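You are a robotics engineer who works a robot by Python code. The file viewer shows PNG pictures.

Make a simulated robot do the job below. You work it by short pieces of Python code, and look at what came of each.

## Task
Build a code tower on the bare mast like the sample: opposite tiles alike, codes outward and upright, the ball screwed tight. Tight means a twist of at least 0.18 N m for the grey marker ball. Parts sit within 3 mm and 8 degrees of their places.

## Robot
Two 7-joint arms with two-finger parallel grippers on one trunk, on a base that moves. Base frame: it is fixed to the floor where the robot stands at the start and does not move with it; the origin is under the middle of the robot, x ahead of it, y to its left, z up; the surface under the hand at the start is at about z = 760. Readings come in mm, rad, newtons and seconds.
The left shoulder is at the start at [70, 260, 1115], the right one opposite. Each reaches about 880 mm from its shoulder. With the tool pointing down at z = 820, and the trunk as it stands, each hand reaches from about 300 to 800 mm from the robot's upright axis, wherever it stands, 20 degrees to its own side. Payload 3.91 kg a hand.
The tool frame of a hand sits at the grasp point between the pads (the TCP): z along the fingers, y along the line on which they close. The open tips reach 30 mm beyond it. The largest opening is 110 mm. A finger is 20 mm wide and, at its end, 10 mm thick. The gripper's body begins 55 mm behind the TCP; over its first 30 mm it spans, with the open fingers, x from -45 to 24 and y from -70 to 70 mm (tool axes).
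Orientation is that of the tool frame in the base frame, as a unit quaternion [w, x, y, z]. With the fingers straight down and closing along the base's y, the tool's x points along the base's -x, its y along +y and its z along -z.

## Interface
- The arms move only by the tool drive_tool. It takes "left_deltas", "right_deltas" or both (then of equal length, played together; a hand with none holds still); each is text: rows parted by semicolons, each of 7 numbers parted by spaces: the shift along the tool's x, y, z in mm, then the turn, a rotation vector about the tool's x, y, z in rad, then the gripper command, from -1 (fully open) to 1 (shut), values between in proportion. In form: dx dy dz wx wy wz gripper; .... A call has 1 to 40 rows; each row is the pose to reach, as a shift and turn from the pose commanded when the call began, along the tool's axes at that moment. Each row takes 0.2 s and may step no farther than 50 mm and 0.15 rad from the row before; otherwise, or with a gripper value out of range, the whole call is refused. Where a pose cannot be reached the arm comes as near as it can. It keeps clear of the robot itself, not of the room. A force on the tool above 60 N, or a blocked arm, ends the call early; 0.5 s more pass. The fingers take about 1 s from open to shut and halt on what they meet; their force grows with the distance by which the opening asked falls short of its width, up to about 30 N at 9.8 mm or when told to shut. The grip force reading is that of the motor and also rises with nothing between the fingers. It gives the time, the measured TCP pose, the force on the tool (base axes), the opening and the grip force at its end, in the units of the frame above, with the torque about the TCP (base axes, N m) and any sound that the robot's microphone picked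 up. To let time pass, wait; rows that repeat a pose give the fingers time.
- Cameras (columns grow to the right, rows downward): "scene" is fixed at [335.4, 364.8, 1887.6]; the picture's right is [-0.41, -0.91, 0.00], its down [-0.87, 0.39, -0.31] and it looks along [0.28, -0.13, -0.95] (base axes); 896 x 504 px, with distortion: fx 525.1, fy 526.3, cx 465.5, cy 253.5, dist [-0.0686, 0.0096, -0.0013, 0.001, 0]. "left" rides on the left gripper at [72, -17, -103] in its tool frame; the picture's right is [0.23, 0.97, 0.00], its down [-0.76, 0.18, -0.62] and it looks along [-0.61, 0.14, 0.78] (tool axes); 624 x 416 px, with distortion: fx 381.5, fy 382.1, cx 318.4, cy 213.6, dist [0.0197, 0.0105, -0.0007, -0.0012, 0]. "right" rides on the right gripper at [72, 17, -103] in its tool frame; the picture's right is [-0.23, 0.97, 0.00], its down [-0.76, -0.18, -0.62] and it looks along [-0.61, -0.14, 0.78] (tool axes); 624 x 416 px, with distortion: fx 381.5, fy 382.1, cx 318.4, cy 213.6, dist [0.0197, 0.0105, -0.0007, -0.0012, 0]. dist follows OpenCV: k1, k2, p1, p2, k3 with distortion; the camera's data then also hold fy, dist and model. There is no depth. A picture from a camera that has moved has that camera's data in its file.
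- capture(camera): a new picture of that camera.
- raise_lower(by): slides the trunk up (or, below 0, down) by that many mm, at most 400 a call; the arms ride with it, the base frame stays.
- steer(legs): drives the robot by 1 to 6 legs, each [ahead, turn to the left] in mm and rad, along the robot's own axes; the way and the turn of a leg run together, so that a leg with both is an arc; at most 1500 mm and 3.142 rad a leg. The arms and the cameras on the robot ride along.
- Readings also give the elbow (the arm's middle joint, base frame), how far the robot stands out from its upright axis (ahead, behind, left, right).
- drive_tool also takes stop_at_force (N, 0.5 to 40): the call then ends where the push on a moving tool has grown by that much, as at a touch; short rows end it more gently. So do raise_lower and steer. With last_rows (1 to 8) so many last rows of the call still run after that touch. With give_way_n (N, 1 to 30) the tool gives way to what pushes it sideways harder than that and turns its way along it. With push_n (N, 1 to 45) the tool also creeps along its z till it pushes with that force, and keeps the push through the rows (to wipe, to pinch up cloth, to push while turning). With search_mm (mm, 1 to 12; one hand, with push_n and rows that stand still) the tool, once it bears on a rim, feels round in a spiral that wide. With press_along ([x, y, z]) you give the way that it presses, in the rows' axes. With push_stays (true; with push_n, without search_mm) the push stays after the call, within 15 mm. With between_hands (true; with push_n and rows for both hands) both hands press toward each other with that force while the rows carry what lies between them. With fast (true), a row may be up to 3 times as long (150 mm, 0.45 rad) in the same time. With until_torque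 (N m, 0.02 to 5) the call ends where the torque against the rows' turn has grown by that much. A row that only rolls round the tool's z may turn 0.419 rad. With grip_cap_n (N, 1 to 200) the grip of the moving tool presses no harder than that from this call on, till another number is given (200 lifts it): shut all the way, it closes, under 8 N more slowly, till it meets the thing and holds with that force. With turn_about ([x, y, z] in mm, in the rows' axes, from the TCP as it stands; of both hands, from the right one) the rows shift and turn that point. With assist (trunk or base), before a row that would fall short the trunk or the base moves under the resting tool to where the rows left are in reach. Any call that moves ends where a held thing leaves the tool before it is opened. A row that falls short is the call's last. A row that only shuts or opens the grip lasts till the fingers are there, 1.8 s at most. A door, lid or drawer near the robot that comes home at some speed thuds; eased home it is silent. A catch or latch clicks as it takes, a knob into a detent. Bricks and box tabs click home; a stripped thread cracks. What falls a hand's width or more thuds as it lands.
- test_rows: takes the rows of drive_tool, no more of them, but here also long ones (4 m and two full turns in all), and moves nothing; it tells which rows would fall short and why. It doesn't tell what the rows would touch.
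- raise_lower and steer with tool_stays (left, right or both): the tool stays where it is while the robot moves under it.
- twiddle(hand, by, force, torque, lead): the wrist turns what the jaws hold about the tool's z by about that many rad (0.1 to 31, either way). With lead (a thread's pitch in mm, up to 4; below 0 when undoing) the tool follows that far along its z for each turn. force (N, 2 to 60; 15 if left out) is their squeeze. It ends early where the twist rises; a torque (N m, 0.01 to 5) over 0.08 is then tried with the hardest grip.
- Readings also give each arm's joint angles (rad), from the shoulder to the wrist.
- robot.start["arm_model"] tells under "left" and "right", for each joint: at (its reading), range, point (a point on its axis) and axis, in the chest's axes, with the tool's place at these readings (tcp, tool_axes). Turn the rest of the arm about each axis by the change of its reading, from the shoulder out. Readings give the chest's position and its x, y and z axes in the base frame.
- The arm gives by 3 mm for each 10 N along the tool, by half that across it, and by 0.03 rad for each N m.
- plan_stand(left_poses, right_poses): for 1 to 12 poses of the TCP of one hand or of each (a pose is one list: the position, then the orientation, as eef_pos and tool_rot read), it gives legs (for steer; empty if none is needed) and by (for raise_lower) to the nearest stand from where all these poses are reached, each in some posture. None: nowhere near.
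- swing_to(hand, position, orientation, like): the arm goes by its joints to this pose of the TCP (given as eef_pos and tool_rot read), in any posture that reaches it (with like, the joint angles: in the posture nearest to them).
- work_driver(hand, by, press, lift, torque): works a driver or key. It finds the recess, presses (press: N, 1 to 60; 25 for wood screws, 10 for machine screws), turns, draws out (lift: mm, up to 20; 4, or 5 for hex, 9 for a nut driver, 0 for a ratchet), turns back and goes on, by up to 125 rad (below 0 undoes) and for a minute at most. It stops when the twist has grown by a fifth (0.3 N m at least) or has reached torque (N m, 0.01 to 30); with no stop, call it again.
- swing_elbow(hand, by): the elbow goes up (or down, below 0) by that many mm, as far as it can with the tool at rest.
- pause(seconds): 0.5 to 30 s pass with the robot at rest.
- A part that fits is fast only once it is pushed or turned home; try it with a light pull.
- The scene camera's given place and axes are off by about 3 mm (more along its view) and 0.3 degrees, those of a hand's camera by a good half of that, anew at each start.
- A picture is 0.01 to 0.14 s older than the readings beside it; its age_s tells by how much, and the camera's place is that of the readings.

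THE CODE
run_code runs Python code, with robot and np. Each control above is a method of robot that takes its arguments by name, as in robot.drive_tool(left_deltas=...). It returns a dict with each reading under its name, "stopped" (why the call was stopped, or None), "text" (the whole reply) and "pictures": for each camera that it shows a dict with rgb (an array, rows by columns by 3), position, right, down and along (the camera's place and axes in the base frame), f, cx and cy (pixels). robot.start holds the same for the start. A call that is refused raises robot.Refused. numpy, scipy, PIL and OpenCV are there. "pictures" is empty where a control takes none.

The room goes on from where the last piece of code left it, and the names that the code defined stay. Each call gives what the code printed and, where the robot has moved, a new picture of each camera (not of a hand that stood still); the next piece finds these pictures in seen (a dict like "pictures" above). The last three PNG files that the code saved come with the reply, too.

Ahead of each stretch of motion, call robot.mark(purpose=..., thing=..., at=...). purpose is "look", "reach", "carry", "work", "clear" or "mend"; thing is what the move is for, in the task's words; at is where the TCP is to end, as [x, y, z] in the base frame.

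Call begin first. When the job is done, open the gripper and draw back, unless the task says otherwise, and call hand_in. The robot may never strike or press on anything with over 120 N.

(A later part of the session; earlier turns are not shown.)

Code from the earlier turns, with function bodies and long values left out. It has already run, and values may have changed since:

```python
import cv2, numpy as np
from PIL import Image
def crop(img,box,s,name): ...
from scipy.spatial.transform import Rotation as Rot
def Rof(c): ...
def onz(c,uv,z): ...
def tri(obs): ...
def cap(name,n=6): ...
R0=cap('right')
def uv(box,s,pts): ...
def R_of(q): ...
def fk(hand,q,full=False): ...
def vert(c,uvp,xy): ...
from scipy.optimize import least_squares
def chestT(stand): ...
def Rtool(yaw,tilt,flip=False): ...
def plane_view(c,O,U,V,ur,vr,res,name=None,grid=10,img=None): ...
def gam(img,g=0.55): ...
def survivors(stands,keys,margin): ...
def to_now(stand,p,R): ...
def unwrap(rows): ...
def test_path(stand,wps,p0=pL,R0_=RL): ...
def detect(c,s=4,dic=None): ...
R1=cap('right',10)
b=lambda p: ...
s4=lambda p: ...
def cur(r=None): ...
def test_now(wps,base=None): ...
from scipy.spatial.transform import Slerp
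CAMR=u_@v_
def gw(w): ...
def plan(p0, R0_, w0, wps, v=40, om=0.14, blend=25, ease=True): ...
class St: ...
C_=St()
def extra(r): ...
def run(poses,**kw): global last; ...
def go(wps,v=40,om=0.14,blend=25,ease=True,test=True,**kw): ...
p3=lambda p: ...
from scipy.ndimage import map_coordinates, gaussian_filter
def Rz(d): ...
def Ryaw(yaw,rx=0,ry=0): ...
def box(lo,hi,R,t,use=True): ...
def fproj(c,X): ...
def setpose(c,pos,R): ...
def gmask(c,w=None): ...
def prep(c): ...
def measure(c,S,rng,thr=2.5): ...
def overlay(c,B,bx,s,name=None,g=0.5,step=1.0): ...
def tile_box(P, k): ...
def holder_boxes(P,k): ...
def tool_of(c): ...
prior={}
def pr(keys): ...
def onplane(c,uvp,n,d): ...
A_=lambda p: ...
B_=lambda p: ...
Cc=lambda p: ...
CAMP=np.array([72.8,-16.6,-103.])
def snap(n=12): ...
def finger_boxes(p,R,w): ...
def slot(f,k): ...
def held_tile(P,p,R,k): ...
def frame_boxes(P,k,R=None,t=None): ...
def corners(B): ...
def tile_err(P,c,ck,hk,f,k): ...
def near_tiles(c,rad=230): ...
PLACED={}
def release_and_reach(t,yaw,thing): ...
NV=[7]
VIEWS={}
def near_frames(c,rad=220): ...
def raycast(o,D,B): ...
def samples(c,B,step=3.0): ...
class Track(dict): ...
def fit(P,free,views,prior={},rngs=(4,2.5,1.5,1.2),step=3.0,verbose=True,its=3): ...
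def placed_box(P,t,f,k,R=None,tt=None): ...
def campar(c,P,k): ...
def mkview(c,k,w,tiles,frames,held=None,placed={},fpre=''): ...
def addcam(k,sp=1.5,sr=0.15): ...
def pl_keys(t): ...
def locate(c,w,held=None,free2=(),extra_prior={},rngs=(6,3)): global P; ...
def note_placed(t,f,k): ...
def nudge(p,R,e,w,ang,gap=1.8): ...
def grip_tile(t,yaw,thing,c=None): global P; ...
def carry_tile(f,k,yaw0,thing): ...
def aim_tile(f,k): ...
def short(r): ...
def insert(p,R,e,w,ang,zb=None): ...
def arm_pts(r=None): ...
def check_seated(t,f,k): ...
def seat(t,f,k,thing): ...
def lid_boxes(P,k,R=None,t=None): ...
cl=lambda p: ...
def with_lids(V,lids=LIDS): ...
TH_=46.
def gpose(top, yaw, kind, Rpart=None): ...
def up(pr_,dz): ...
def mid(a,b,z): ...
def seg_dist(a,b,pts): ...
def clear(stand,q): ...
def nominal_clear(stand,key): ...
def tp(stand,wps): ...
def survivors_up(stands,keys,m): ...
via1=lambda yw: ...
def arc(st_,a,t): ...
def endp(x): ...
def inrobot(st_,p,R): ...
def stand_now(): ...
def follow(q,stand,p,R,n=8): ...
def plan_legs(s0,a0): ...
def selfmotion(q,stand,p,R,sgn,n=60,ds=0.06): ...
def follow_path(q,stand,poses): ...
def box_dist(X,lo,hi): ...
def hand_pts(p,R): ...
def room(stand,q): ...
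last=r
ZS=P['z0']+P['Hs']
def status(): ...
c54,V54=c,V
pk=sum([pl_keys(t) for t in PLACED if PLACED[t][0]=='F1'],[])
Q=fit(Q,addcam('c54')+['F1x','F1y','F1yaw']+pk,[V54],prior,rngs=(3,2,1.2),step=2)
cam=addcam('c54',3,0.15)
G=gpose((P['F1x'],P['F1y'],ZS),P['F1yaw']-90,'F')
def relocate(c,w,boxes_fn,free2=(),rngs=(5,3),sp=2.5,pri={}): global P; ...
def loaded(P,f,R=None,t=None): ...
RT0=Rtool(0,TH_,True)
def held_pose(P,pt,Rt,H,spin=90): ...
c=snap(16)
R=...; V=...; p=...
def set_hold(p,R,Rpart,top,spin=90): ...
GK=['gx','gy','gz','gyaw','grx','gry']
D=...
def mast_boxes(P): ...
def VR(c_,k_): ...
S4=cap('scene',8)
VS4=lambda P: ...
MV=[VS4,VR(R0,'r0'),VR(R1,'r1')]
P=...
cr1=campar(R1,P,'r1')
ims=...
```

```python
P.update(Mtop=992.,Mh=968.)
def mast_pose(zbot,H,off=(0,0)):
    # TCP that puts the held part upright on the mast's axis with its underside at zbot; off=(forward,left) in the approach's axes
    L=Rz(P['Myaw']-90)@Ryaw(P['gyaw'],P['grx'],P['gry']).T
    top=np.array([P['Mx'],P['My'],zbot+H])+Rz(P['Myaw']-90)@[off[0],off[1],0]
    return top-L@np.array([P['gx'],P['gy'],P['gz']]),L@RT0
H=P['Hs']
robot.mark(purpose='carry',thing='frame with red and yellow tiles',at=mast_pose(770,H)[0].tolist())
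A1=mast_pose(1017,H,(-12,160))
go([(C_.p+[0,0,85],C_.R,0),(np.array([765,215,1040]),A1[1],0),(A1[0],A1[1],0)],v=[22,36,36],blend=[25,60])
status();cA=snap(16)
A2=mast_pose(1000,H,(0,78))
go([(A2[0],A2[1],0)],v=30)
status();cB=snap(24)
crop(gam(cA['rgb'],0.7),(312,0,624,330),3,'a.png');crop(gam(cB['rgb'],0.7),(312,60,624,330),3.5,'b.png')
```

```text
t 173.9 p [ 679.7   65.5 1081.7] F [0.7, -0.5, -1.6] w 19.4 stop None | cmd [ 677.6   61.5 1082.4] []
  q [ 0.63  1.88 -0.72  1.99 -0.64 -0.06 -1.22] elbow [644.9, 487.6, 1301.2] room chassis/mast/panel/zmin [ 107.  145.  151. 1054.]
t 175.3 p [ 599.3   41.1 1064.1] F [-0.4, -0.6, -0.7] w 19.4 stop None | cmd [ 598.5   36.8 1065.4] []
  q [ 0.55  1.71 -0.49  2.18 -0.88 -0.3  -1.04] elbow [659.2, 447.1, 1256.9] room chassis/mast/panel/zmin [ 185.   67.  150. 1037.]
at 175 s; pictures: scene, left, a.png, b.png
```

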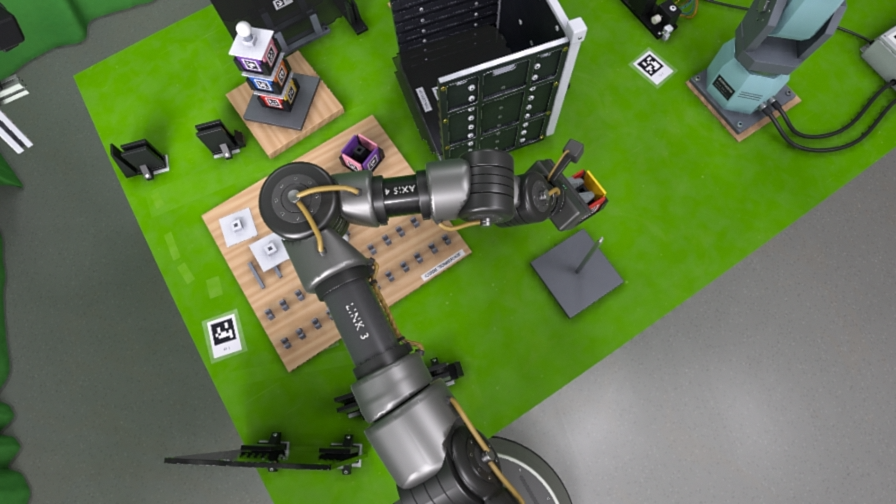

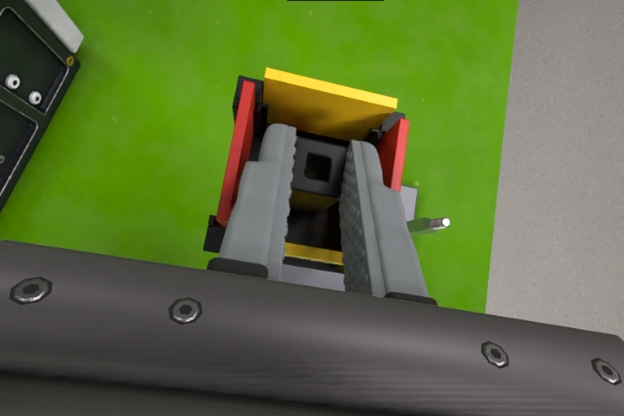

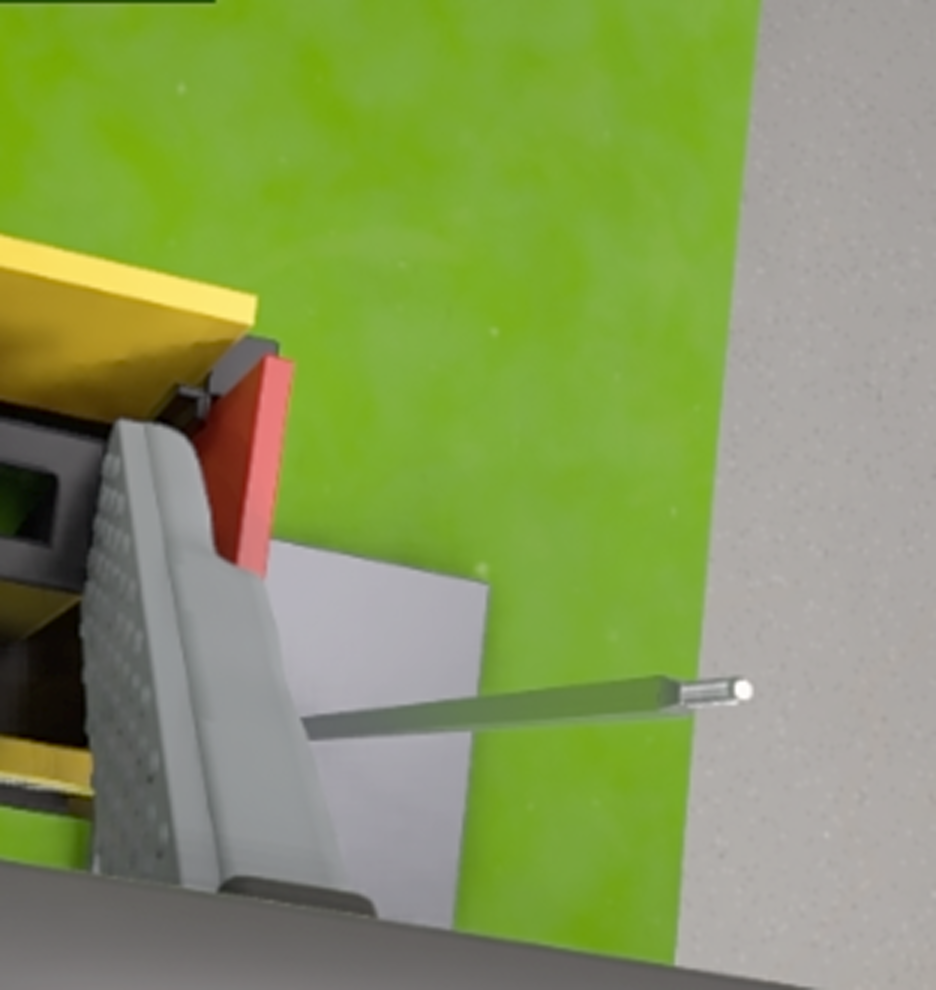

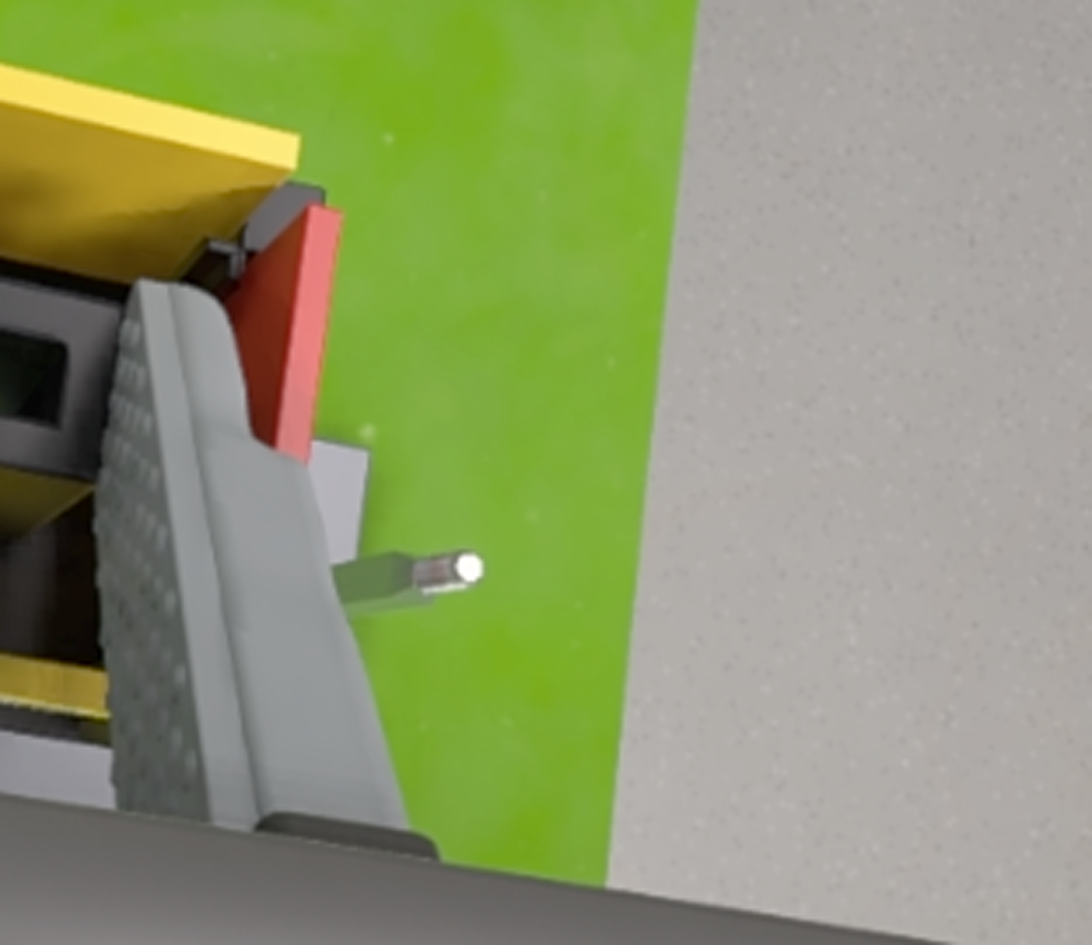

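```python
def mast_boxes(P):
    R=Rz(P['Myaw']);t=np.array([P['Mx'],P['My'],0.]);s=P.get('Ms',2.1)
    return [box((-P['MA'],-P['MA'],P['Mz']-P['Mt']),(P['MA'],P['MA'],P['Mz']),R,t),box((-P['Mw'],-P['Mw'],P['Mz']),(P['Mw'],P['Mw'],P['Mh']-6),R,t),
            box((-4.6,-4.6,P['Mh']-9),(4.6,4.6,P['Mh']+8),R,t,False),box((-s,-s,P['Mtop']-0.01),(s,s,P['Mtop']),R,t,'top')]
def held_frame(f):
    return lambda P,pt,Rt: loaded(P,f,*held_pose(P,pt,Rt,P['Hs']))
def stud_px(c,guess,r=7):
    g=c['rgb'].astype(float).min(2);u,v=np.round(guess).astype(int)
    w=gaussian_filter(g,1.6)[v-r:v+r+1,u-r:u+r+1];j,i=np.unravel_index(w.argmax(),w.shape);ctr=np.array([u-r+i,v-r+j],float)
    for it in range(6):
        yy,xx=np.mgrid[-6:6.01:.25,-6:6.01:.25];val=map_coordinates(g,[ctr[1]+yy,ctr[0]+xx],order=1)
        m=(val>0.5*(val.max()+190))&(xx**2+yy**2<5.2**2);ctr=ctr+[xx[m].mean(),yy[m].mean()]
    return ctr
def tower(P): return mast_boxes(P)
sA=stud_px(cA,uv((312,0),3,[(743,690)])[0],3);sB=stud_px(cB,uv((312,60),3.5,[(468,567)])[0],3);print(sA,sB,uv((312,0),3,[(743,690)]),uv((312,60),3.5,[(468,567)]))
C_.p,C_.R=cA['cmd'];kA,VA,pA,RA=relocate(cA,19,lambda P,pt,Rt:tower(P),rngs=(6,4,2.5))
C_.p,C_.R=cB['cmd'];kB,VB,pB,RB=relocate(cB,19,lambda P,pt,Rt:tower(P)+[b[:3]+(False,) for b in held_frame('F1')(P,pt,Rt)],rngs=(6,4,2.5))
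pr(addcam(kA,2.5));pr(addcam(kB,2.5))
ca,cb=campar(cA,P,kA),campar(cB,P,kB)
print('stud by ray at Mtop',onz(ca,sA,P['Mtop']),onz(cb,sB,P['Mtop']),'on axis',vert(ca,sA,(P['Mx'],P['My'])),vert(cb,sB,(P['Mx'],P['My'])))
print('readings',cA['r']['left_eef_pos'],cB['r']['left_eef_pos'],[tool_of(campar(c_,{k:P[k] for k in('hex','hey','hez')},'zz'))[0].round(2) for c_ in(cA,cB)])
VH=lambda P:(lambda cc:(cc,held_frame('F1')(P,*tool_of(cc))+finger_boxes(*tool_of(cc),19)))(campar(cB,P,kB))
P=fit(P,GK+pk,[VH],prior,rngs=(2,1.2),step=2);pr(GK)
Image.fromarray(np.hstack([overlay(*VA(P),(390,160,580,300),3.5,None,0.7),overlay(*VB(P),(370,160,480,300),3.5,None,0.7)])).save('a.png')
```

```text
[559.3   229.497] [445.554 221.773] [[559.333 229.667]] [[445.357 221.643]]
  fit n/px [(160, 0.11)]
  c57 tool [ 682.63   62.32 1079.76] vs cmd [ 5.08  0.8  -2.65] [-0.25  0.47 -0.27]
  fit n/px [(19, 0.12)]
  c58 tool [ 602.68   37.91 1064.68] vs cmd [ 4.22  1.15 -0.73] [-0.21  0.45 -0.27]
{'c57x': 3.64, 'c57y': -4.44, 'c57z': -1.87, 'c57rx': -0.01, 'c57ry': -0.05, 'c57rz': 0.05}
{'c58x': 2.74, 'c58y': -4.34, 'c58z': 0.18, 'c58rx': -0.07, 'c58ry': -0.07, 'c58rz': 0.05}
stud by ray at Mtop [522.468  11.418 992.   ] [522.814  11.738 992.   ] on axis [523.951  12.073 993.81 ] [523.822  12.299 994.128]
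readings [679.7, 65.5, 1081.7] [599.3, 41.1, 1064.1] [array([ 678.86,   66.79, 1081.63]), array([ 599.77,   42.41, 1064.49])]
  fit n/px [(618, 0.13)]
{'gx': 12.71, 'gy': 0.21, 'gz': -10.82, 'gyaw': -0.4, 'grx': -0.11, 'gry': -0.42}
at 175 s; pictures: a.png
```

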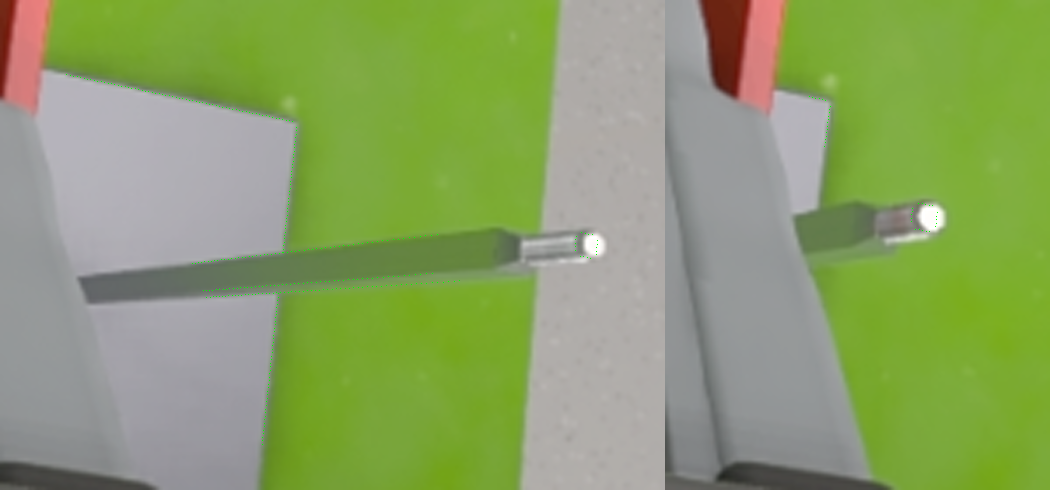

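```python
def hp(c):
    if 'hp' not in c:
        g=c['rgb'].astype(float)@[.3,.55,.15];c['hp']=(gaussian_filter(g,0.8)-gaussian_filter(g,6)).astype(np.float32)
    return c['hp']
def tex_masks(c,block):
    rgb=gaussian_filter(c['rgb'].astype(float),(1.5,1.5,0));m=gmask(dict(c,block=block))>0
    green=(rgb[...,1]>rgb[...,0]*1.2)&(rgb[...,1]>rgb[...,2]*1.8)&(rgb[...,1]>70)
    floor=(rgb.max(2)-rgb.min(2)<22)&(rgb.mean(2)>90)
    er=lambda a:cv2.erode(a.astype(np.uint8),np.ones((25,25),np.uint8))>0
    return er(green&m),er(floor&m)
def register(cref,cnew,block_ref,block_new,zt=760.,sp=3.,sr=0.3,verbose=True):
    # cref, cnew carry poses; returns cnew's pose fitted on table and floor texture
    mr=tex_masks(cref,block_ref);mn=tex_masks(cnew,block_new);X=[];val=[];grp=[]
    for j,(m,z) in enumerate(zip(mn,(zt,0.))):
        v,u=np.nonzero(m[::2,::2]);pts=np.c_[u,v]*2.
        if len(pts)<50: continue
        Xw=onz(cnew,pts,z);q=fproj(cref,Xw)[0];qi=np.clip(q.round().astype(int),0,[623,415]);ok=mr[j][qi[:,1],qi[:,0]]&(q[:,0]>0)&(q[:,0]<623)&(q[:,1]>0)&(q[:,1]<415)
        X.append(Xw[ok]);grp.append(np.full(ok.sum(),j))
    X=np.concatenate(X);grp=np.concatenate(grp);q=fproj(cref,X)[0];x=np.zeros(6)
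    mk=lambda x:setpose(cnew,cnew['position']+x[:3],cnew['R']@Rot.from_rotvec(np.radians(x[3:])).as_matrix().T)
    for sg in(2.0,1.0,0):
        a=gaussian_filter(hp(cref),sg) if sg else hp(cref);b=gaussian_filter(hp(cnew),sg) if sg else hp(cnew)
        val=map_coordinates(a,[q[:,1],q[:,0]],order=1);sc=np.array([val[grp==j].std() if (grp==j).any() else 1 for j in(0,1)])[grp]
        def f(x):
            p=fproj(mk(x),X)[0];return np.r_[(map_coordinates(b,[p[:,1],p[:,0]],order=1,mode='nearest')-val)/sc*0.7,x[:3]/sp,x[3:]/sr]
        def jac(x):
            return np.array([(f(x+d)-f(x-d))/(2*d.sum()) for d in np.diag([.2,.2,.2,.02,.02,.02])]).T
        r=least_squares(f,x,jac=jac,loss='soft_l1',max_nfev=25);x=r.x
    if verbose: print('  reg',np.bincount(grp),'res',(np.std(r.fun[:-6])/0.7).round(2),'dx',x.round(2),'sd',np.sqrt(np.diag(np.linalg.inv(r.jac.T@r.jac))).round(2))
    return mk(x)
HB=[(195,55),(420,85),(445,320),(190,300)]
blkA=[HB,[(400,170),(480,180),(570,215),(570,245),(480,250),(470,330),(400,330)],[(0,0),(200,0),(100,250),(0,250)]]
blkB=[HB,[(400,180),(425,180),(460,205),(460,240),(420,245)],[(0,0),(95,0),(95,70),(0,230)]]
cbb=setpose(cb,cb['position']+[0,0,1065.2-pB[2]],cb['R'])
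dcmd=(cA['cmd'][0]+cA['cmd'][1]@CAMP)-(cB['cmd'][0]+cB['cmd'][1]@CAMP)
for zt in(758.,761.):
    ca2=register(cbb,setpose(ca,cbb['position']+dcmd,cbb['R']),blkB,blkA,zt,sp=1.0,sr=0.15)
    X,e=tri([(ca2,sA),(cbb,sB)]);print(zt,X,e)
print('cmd only',tri([(setpose(ca,cbb['position']+dcmd,cbb['R']),sA),(cbb,sB)]))
```

```text
reg [4946 2776] res 0.38 dx [ 1.15  0.   -0.5  -0.06  0.05 -0.02] sd [0.13 0.19 0.2  0.02 0.01 0.01]
758.0 [524.92   12.824 996.93 ] [array([-0. ,  0.1]), array([ 0. , -0.1])]
  reg [4920 2776] res 0.38 dx [ 0.38 -0.21 -0.61 -0.06  0.03 -0.02] sd [0.13 0.18 0.2  0.02 0.01 0.01]
761.0 [525.7    13.258 998.577] [array([-0. ,  0.1]), array([ 0. , -0.1])]
cmd only (array([ 526.408,   13.846, 1000.151]), [array([ 0. , -0.2]), array([-0. ,  0.2])])
at 175 s; pictures: none, as the robot has not moved
```

```python
print('he',[round(P['he'+a],2) for a in 'xyz'])
for k_ in('c54','c55','c56'):
    c_,V_=VIEWS[k_];pr2=dict(prior);pr2.update({k_+a:(0,1.0) for a in('rx','ry','rz')});pr2.update({k_+a:(0,6.0) for a in 'xyz'})
    Q=fit(P,[k_+a for a in('x','y','z','rx','ry','rz')]+['F1x','F1y','F1yaw']+pk,[V_],pr2,rngs=(3,2,1.5,1.2),step=2)
    Rv=tool_of(campar(c_,Q,k_))[1];Rr=R_of(c_['r']['left_tool_rot'])
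    print(k_,np.round([Q[k_+a] for a in('rx','ry','rz')],2),'sd',np.round([Q['_sd'][k_+a] for a in('rx','ry','rz')],2),'vision-TCP reading',np.degrees(Rot.from_matrix(Rv@Rr.T).as_rotvec()).round(2),'reading-cmd',np.degrees(Rot.from_matrix(Rr@c_['cmd'][1].T).as_rotvec()).round(2))
for c_,k_ in((cA,kA),(cB,kB)):
    Rv=tool_of(campar(c_,P,k_))[1];Rr=R_of(c_['r']['left_tool_rot'])
    print(k_,'vision-TCP reading',np.degrees(Rot.from_matrix(Rv@Rr.T).as_rotvec()).round(2),'reading-cmd',np.degrees(Rot.from_matrix(Rr@c_['cmd'][1].T).as_rotvec()).round(2))
Rp,tp_=held_pose(P,pB,RB,H);print('frame tilt',np.degrees(Rot.from_matrix(Rp@Rz(-P['Myaw'])).as_rotvec()).round(2))
pr2=dict(prior);pr2.update({kA+a:(0,1.0) for a in('rx','ry','rz')});pr2.update({kA+a:(0,8.0) for a in 'xyz'})
Q=fit(dict(P,Mtop=994.),[kA+a for a in('x','y','z','rx','ry','rz')]+['Mtop'],[VA],pr2,rngs=(2,1.5,1.2),step=1.5)
print({a:(round(Q[kA+a],2),round(Q['_sd'][kA+a],2)) for a in('x','y','z','rx','ry','rz')},Q['Mtop'])
```

```text
he [np.float64(0.21), np.float64(0.09), np.float64(0.02)]
  fit n/px [(1024, 0.23)]
c54 [ 0.04 -0.58  0.07] sd [0.07 0.09 0.09] vision-TCP reading [ 0.19 -0.52  0.12] reading-cmd [ 0.02 -0.09 -0.13]
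  fit n/px [(1111, 0.2)]
c55 [ 0.62 -0.41  0.02] sd [0.07 0.08 0.07] vision-TCP reading [ 0.81 -0.41  0.04] reading-cmd [-0.28  0.02  0.08]
  fit n/px [(1045, 0.19)]
c56 [ 0.6  -0.42  0.04] sd [0.07 0.09 0.07] vision-TCP reading [ 0.81 -0.4  -0.01] reading-cmd [-0.31  0.06  0.15]
c57 vision-TCP reading [0.21 0.11 0.06] reading-cmd [-0.46  0.36 -0.33]
c58 vision-TCP reading [0.18 0.   0.08] reading-cmd [-0.39  0.44 -0.35]
frame tilt [-0.31  0.37 -0.08]
  fit n/px [(214, 0.11)]
{'x': (np.float64(4.15), np.float64(3.95)), 'y': (np.float64(-4.49), np.float64(1.81)), 'z': (np.float64(-1.58), np.float64(3.68)), 'rx': (np.float64(0.01), np.float64(0.24)), 'ry': (np.float64(-0.02), np.float64(0.46)), 'rz': (np.float64(0.02), np.float64(0.2))} 993.8067682933275
at 175 s; pictures: none, as the robot has not moved
```

```python
XS=onz(cbb,sB,997.7);P.update(Mx=XS[0],My=XS[1],Mtop=997.7,Mz=771.,Mh=974.);print(XS)
ZTAB=760.3
pB,RB=tool_of(cbb);C_.p,C_.R=pB,RB
REF=(cbb,blkB)
def part_err(p,R,H,spin=90):
    Rp,tb_=held_pose(P,p,R,H,spin);w=np.degrees(Rot.from_matrix(Rp@Rz(-(P['Myaw']-90+spin))).as_rotvec())
    return tb_-np.array([P['Mx'],P['My'],P['Mtop']]),w
def aligned(p,R,H,dz,rot=(0,0,0),spin=90):
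    Rn=Rot.from_rotvec(np.radians(rot)).as_matrix()@R
    e,w=part_err(p,Rn,H,spin);return p-e+[0,0,dz],Rn
e,w=part_err(pB,RB,H);print(e,w)
tg=aligned(pB,RB,H,6.0,(0.1,-0.25,-w[2]))
go([(np.r_[0.75*pB[:2]+0.25*tg[0][:2],tg[0][2]],tg[1],0),(tg[0],tg[1],0)],v=25,blend=10)
cC=snap(24)
def by_texture(c,block,ref=None):
    ref=ref or REF
    p0,R0_=c['cmd'];c0=setpose(c,p0+R0_@CAMP,CAMR@R0_.T)
    cc=register(ref[0],c0,ref[1],block,ZTAB,sp=2,sr=0.3);p,R=tool_of(cc)
    print('  tool',p.round(2),'vs cmd',(p-p0).round(2),np.degrees(Rot.from_matrix(R@R0_.T).as_rotvec()).round(2),'reading',c['r']['left_eef_pos'])
    return cc,p,R
cc,p,R=by_texture(cC,[HB]);print(part_err(p,R,H));status()
```

```text
[525.268  13.104 997.7  ]
[79.278 12.033  2.427] [-0.306  0.371 -0.075]
t 177.0 p [ 520.5   28.4 1069.2] F [0.2, -0.2, -0.9] w 19.4 stop None | cmd [ 523.1   25.8 1068.8] []
  reg [6893 6679] res 0.43 dx [ 0.32 -1.24  0.58  0.38  0.1   0.41] sd [0.16 0.14 0.16 0.01 0.01 0.01]
  tool [ 523.38   25.25 1069.23] vs cmd [ 0.27 -0.52  0.44] [0.38 0.1  0.41] reading [520.5, 28.4, 1069.2]
(array([ 0.242, -0.073,  6.356]), array([0.169, 0.225, 0.413]))
  q [ 1.09  1.38 -0.69  2.37 -1.47 -0.44 -0.65] elbow [657.8, 358.3, 1185.9] room chassis/mast/panel/zmin [ 203.   53.  153. 1041.]
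at 177 s; pictures: scene, left
```

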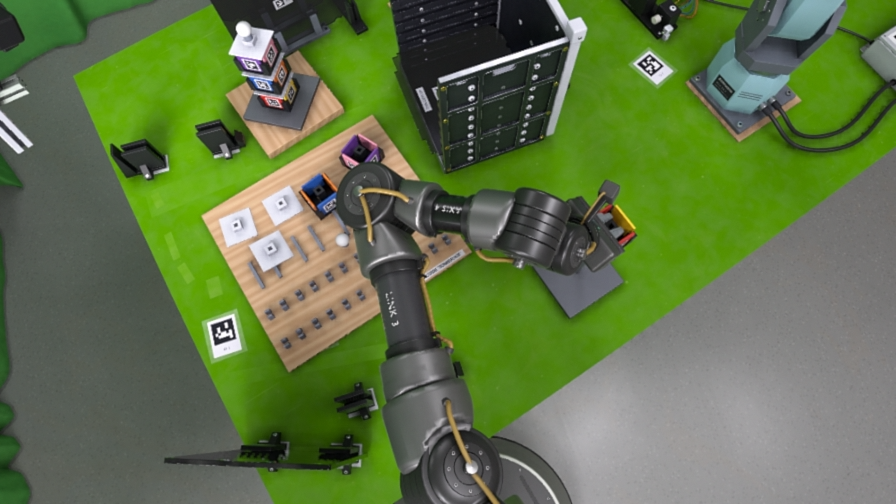

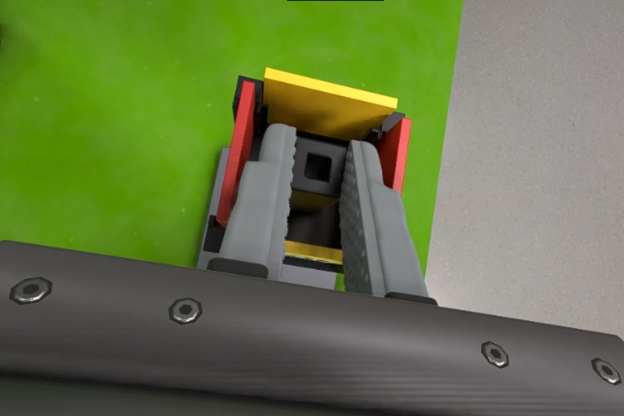

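```python
C_.p,C_.R=p,R
print(test_now([(p-[0,0,z],R) for z in range(10,235,10)],(C_.p,C_.R)))
st_=tuple(last['chest position'][:2])+(stand_now()[2],last['chest position'][2])
q=np.array(last['left_joint angles']);c_,Rc_=chestT(st_);pp,RRr=fk('left',q);pw,Rw=c_+Rc_@pp,Rc_@RRr
for dz in range(0,241,40):
    qq,sv=follow(q,st_,pw-[0,0,dz],Rw);q=qq;print(dz,qq.round(2),round(sv,3),clear(st_,qq)[1])
q=np.array(last['left_joint angles'])
for sg in(1,-1):
    SM=selfmotion(q+[0,0,0,0,0.01,0,0],st_,pw,Rw,sg,60)
    for qq,sv in SM[::5]: print(sg,qq.round(2),round(sv,3),clear(st_,qq)[1])
```

```text
every row is in reach
0 [ 1.09  1.38 -0.69  2.37 -1.47 -0.44 -0.65] 0.198 [ 660.  357. 1184.]
40 [ 0.94  1.41 -0.73  2.35 -1.28 -0.55 -0.74] 0.178 [ 661.  373. 1177.]
80 [ 0.8   1.44 -0.78  2.32 -1.07 -0.65 -0.87] 0.168 [ 661.  384. 1171.]
120 [ 0.66  1.44 -0.84  2.28 -0.83 -0.72 -1.04] 0.17 [ 661.  391. 1162.]
160 [ 0.54  1.42 -0.89  2.22 -0.59 -0.76 -1.21] 0.182 [ 659.  394. 1148.]
200 [ 0.45  1.39 -0.94  2.15 -0.38 -0.77 -1.38] 0.202 [ 656.  394. 1129.]
240 [ 0.37  1.33 -0.98  2.07 -0.2  -0.76 -1.53] 0.229 [ 650.  392. 1104.]
1 [ 1.09  1.38 -0.69  2.37 -1.47 -0.44 -0.65] 0.198 [ 660.  357. 1184.]
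-1 [ 1.09  1.38 -0.69  2.37 -1.47 -0.44 -0.65] 0.198 [ 660.  357. 1184.]
at 177 s; pictures: scene
```

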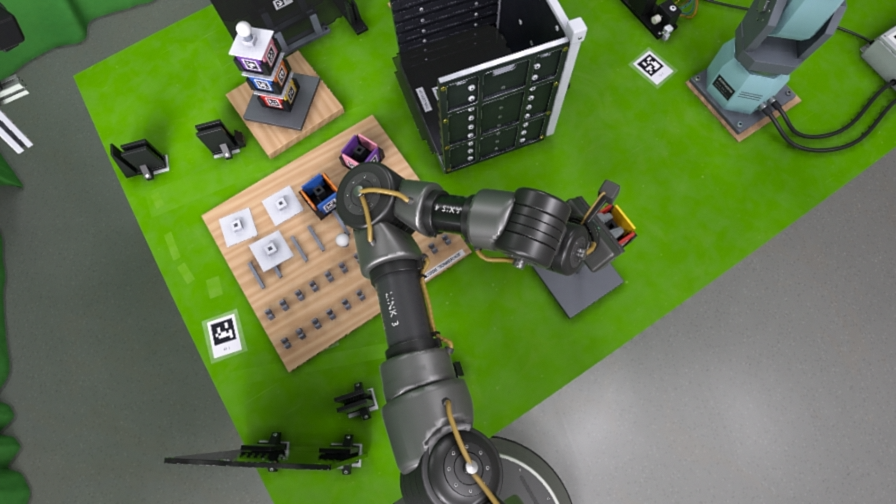

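```python
e,w=part_err(p,R,H)
tg=aligned(p,R,H,e[2],(0,0,-0.7*w[2]))
robot.mark(purpose='carry',thing='frame with red and yellow tiles',at=(tg[0]-[0,0,233]).tolist())
zs=[1.5,3.5,5.5,7.5,10,13,17,21,24,27,30,33,37,42,47,52,57,61,64]
r=run([(tg[0]-[0,0,z],tg[1],0) for z in zs],stop_at_force=4)
print(r['left_wrist_torque']);status()
cD=snap(16)
if not r['stopped']:
    cc,p,R=by_texture(cD,[HB,[(180,130),(230,130),(230,300),(180,300)]]);print(part_err(p,R,H))
crop(gam(cD['rgb'],0.6),(270,120,370,220),8,'a.png')
```

```text
t 181.1 p [ 520.3   28.4 1004.9] F [-1.3, 1.5, 0.1] w 19.4 stop None | cmd [ 523.2   25.3 1005.2] []
[0.03, 0.04, -0.01]
  q [ 0.98  1.45 -0.93  2.33 -1.09 -0.62 -0.84] elbow [661.7, 382.1, 1184.4] room chassis/mast/panel/zmin [215.  19. 150. 975.]
  reg [4647 7095] res 0.44 dx [-0.84  0.63 -0.73 -0.18 -0.33 -0.25] sd [0.14 0.14 0.16 0.01 0.01 0.01]
  tool [ 522.97   25.62 1004.51] vs cmd [-0.23  0.29 -0.72] [-0.18 -0.33 -0.25] reading [520.3, 28.4, 1004.9]
(array([  0.092,   0.072, -58.314]), array([-0.012, -0.105, -0.124]))
at 181 s; pictures: scene, left, a.png
```

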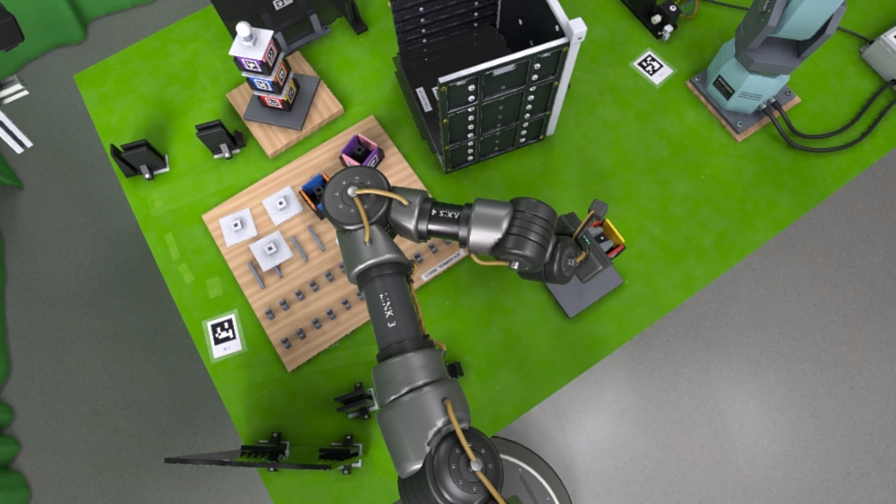

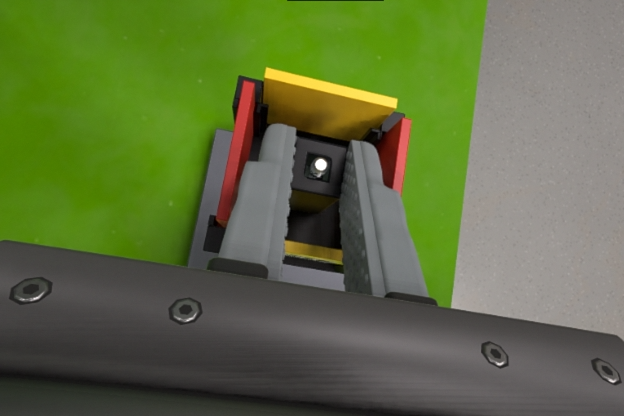

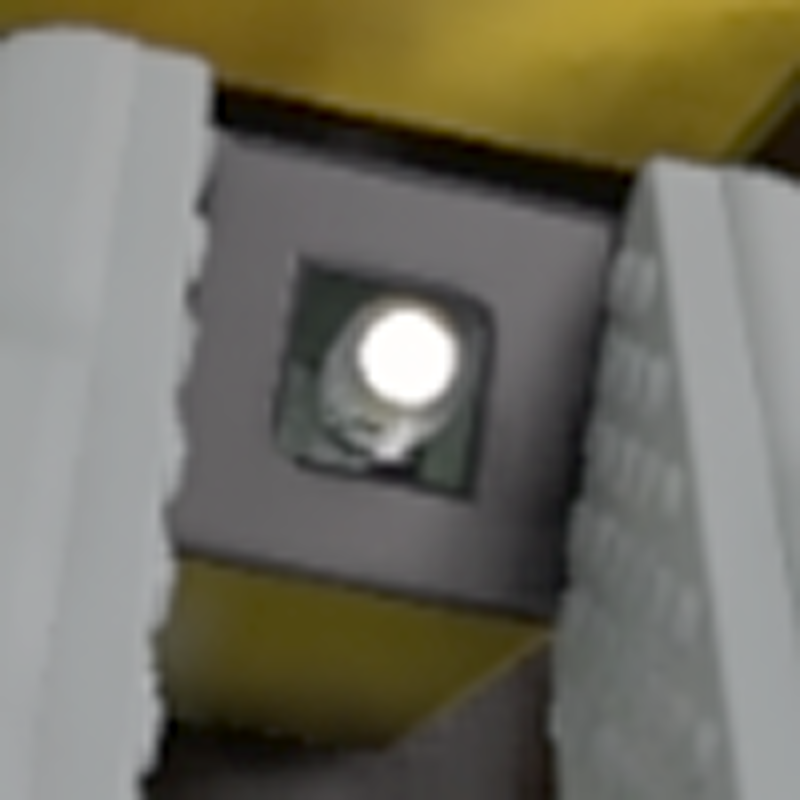

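```python
C_.p[2]=p[2]
p0=C_.p.copy()
zs=np.r_[3,np.arange(8,150,5.0)]
r=run([(p0-[0,0,z],C_.R,0) for z in zs],stop_at_force=12,give_way_n=3)
print(r['left_wrist_torque']);status()
cE=snap(8)
```

```text
t 187.5 p [519.5  29.6 856.4] F [-2.6, 3.2, 0.5] w 19.4 stop None | cmd [523.2  25.3 856.5] []
[0.05, 0.11, -0.02]
  q [ 0.55  1.39 -1.12  2.13 -0.26 -0.76 -1.44] elbow [654.9, 387.8, 1134.2] room chassis/mast/panel/zmin [215.  19. 143. 828.]
at 187 s; pictures: scene, left
```

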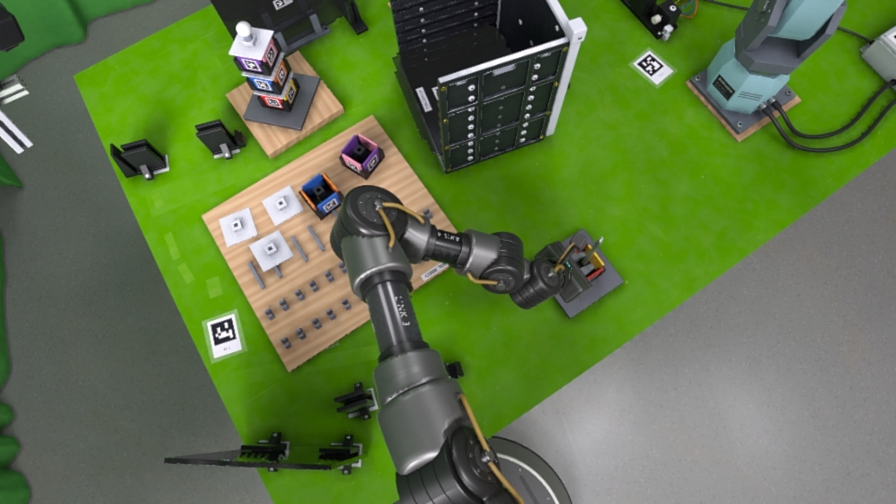

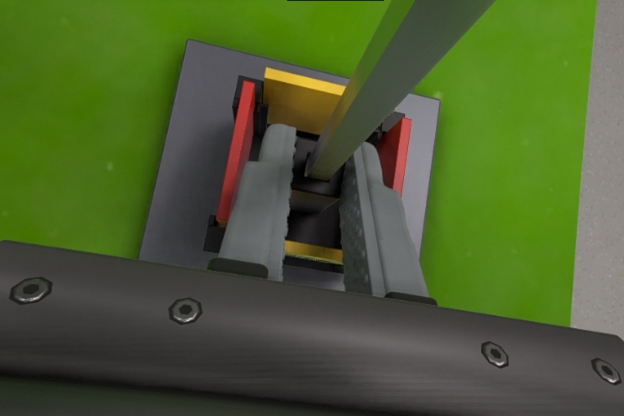

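```python
p0=C_.p.copy()+[-0.35,0.45,0]
zs=[4,8.5,13,16,18,19.5,21,22.5,24,25.5]
r=run([(p0-[0,0,z],C_.R,0) for z in zs],stop_at_force=4)
print(r['left_wrist_torque']);status()
def resync(r=None):
    p,R=cur(r);C_.p=np.array([C_.p[0],C_.p[1],p[2]+0.6])
resync()
cF=snap(16)
k,V,p,R=relocate(cF,19,lambda P,pt,Rt:tower(P)+held_frame('F1')(P,pt,Rt),GK)
pr(GK);print(part_err(p,R,H),held_pose(P,p,R,H)[1])
overlay(*V(P),(130,0,500,300),3,'a.png',0.6);
```

```text
t 189.0 p [520.6  28.1 842.6] F [-0.7, 1.4, -0.8] w 19.4 stop stopped in row 5 (left hand): the force on the tool changed by as much as was asked; the commanded pose now lies on the row's line, as far along as the tool got | cmd [522.8  25.8 831. ] ["stopped in row 5 (left hand): the force on the tool changed by as much as was asked; the commanded pose now lies on the row's line, as far along as the tool got"]
[-0.03, 0.08, -0.01]
  q [ 0.52  1.37 -1.13  2.1  -0.2  -0.76 -1.49] elbow [655.9, 385.2, 1122.9] room chassis/mast/panel/zmin [217.  19. 142. 814.]
  fit n/px [(730, 0.1)]
  c59 tool [523.12  25.97 841.56] vs cmd [ 0.28  0.19 -1.64] [-0.28 -0.3  -0.14]
{'gx': 12.62, 'gy': 0.06, 'gz': -10.61, 'gyaw': -0.26, 'grx': 0.05, 'gry': -0.33}
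(array([   0.222,    0.491, -221.025]), array([ 0.001, -0.225,  0.126])) [525.49   13.595 776.675]
at 189 s; pictures: scene, left, a.png
```

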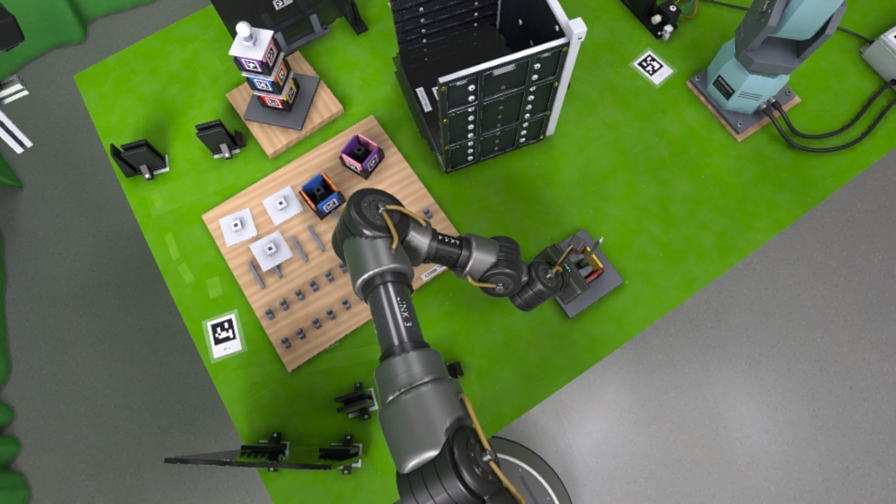

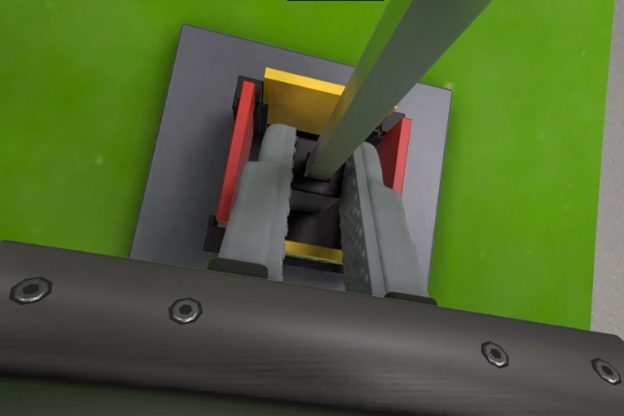

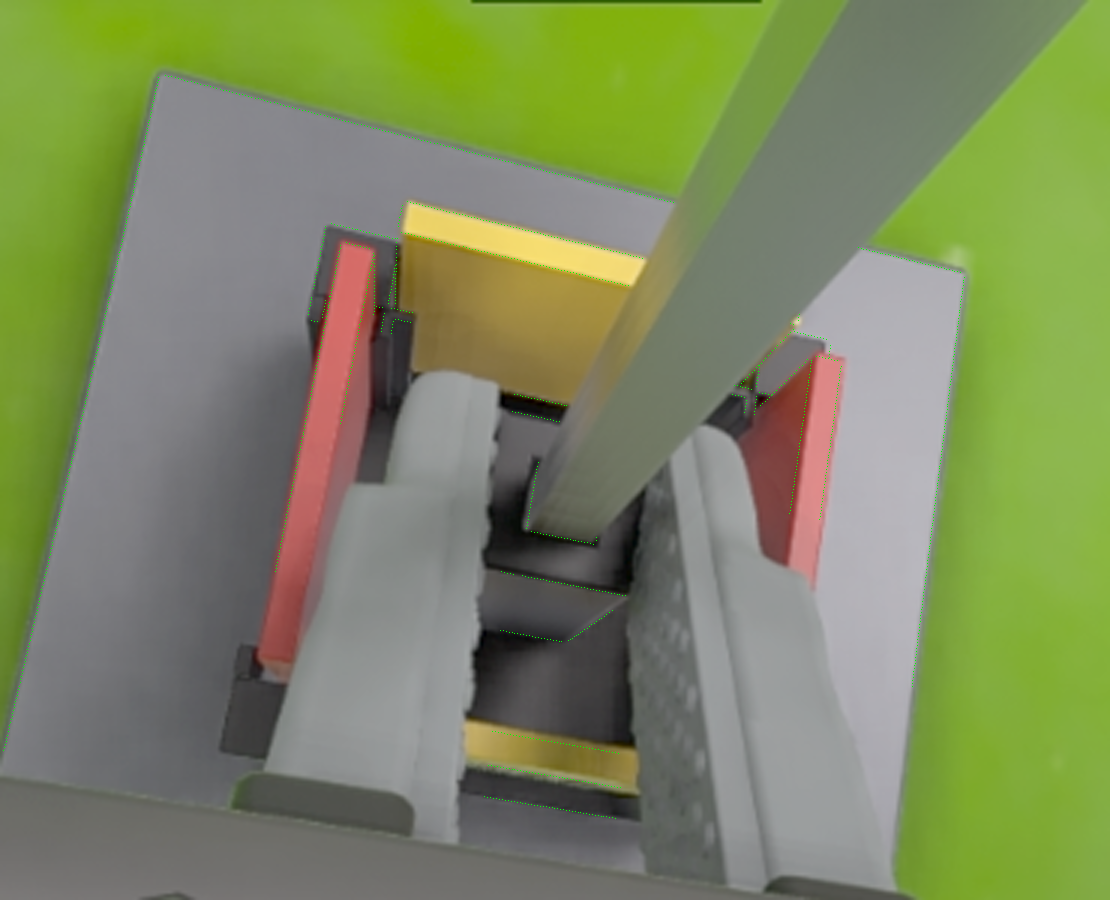

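```python
C_.p[2]=p[2];p0=C_.p.copy()
zs=[1.5,3,4.2,5.4,6.4,7.4,8.4,9.4]
r=run([(p0-[0,0,z],C_.R,0) for z in zs],stop_at_force=6)
print(r['left_wrist_torque'])
resync()
cF=snap(16)
k,V,p,R=relocate(cF,19,lambda P,pt,Rt:tower(P)+held_frame('F1')(P,pt,Rt),GK)
pr(GK);print(held_pose(P,p,R,H)[1])
```

```text
t 190.3 p [520.7  28.1 842.2] F [1.7, 2.7, -0.2] w 19.4 stop stopped in row 4 (left hand): the force on the tool changed by as much as was asked; the commanded pose now lies on the row's line, as far along as the tool got | cmd [522.8  25.8 832.2] ["stopped in row 4 (left hand): the force on the tool changed by as much as was asked; the commanded pose now lies on the row's line, as far along as the tool got"]
[-0.04, 0.03, 0.03]
  fit n/px [(737, 0.1)]
  c60 tool [523.25  26.07 841.2 ] vs cmd [ 0.41  0.29 -1.6 ] [-0.54 -0.18 -0.18]
{'gx': 12.62, 'gy': 0.07, 'gz': -10.61, 'gyaw': -0.25, 'grx': 0.03, 'gry': -0.33}
[525.465  13.384 776.367]
at 190 s; pictures: scene
```

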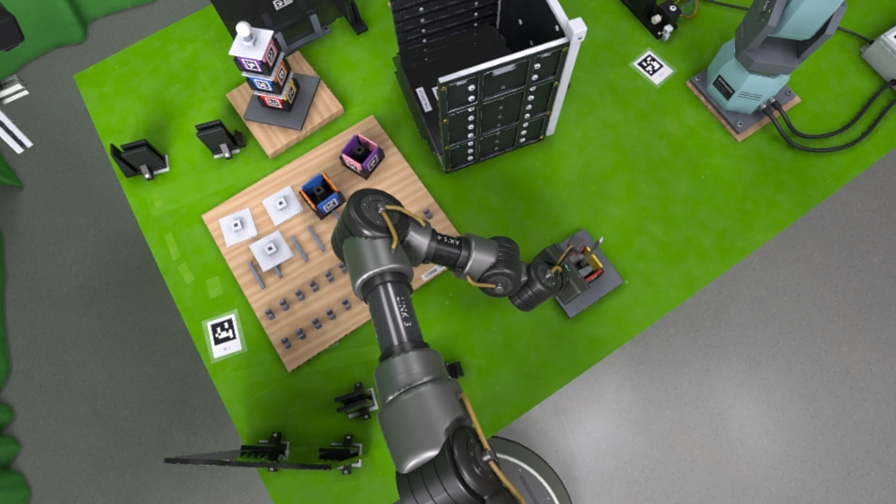

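```python
def storey(P,R,t,tiles=True):
    B=frame_boxes(P,None,R,t)
    for kk in range(4): B+=placed_box(P,'none',None,kk,R,t)
    return B
def sample_boxes(P):
    R=Rz(P['Syaw']);t=np.array([P['Sx'],P['Sy'],P['Sz']])
    B=[box((-75,-75,-10),(75,75,0),R,t)]
    for i in range(3):
        z=P['Sg']+i*P['Spitch'];B+=storey(P,R,t+[0,0,z])+lid_boxes(P,None,R,t+[0,0,z+P['Slid']])
    return B
S5=cap('scene',12);S5['gam']=0.6
VSa=lambda P:(campar(S5,P,'cs'),sample_boxes(P))
out=[]
for g0 in(0.,6.):
    Q=dict(P,Sx=1204.,Sy=468.,Sz=800.,Syaw=53.3,Sg=g0,Spitch=69.,Slid=54.)
    Q=fit(Q,['Sx','Sy','Syaw'],[VSa],{},rngs=(2.5,1.5),step=1.5)
    Q=fit(Q,['Sx','Sy','Sz','Syaw','Sg','Spitch','Slid'],[VSa],{'Sz':(800,4)},rngs=(1.5,1.2,1.2),step=1.5)
    print({k:round(Q[k],2) for k in('Sx','Sy','Sz','Syaw','Sg','Spitch','Slid')})
    out.append(overlay(*VSa(Q),(230,15,330,140),7,None,0.6))
Image.fromarray(np.hstack(out)).save('a.png')
crop(gam(R0['rgb'],0.7),(345,150,385,190),14,'b.png')
```

```text
fit n/px [(837, 0.35)]
  fit n/px [(835, 0.22)]
{'Sx': np.float64(1204.91), 'Sy': np.float64(472.5), 'Sz': np.float64(797.33), 'Syaw': np.float64(53.21), 'Sg': np.float64(0.54), 'Spitch': np.float64(70.69), 'Slid': np.float64(52.8)}
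  fit n/px [(810, 0.46)]
  fit n/px [(834, 0.22)]
{'Sx': np.float64(1204.9), 'Sy': np.float64(472.5), 'Sz': np.float64(797.34), 'Syaw': np.float64(53.21), 'Sg': np.float64(0.54), 'Spitch': np.float64(70.69), 'Slid': np.float64(52.81)}
at 190 s; pictures: a.png, b.png
```

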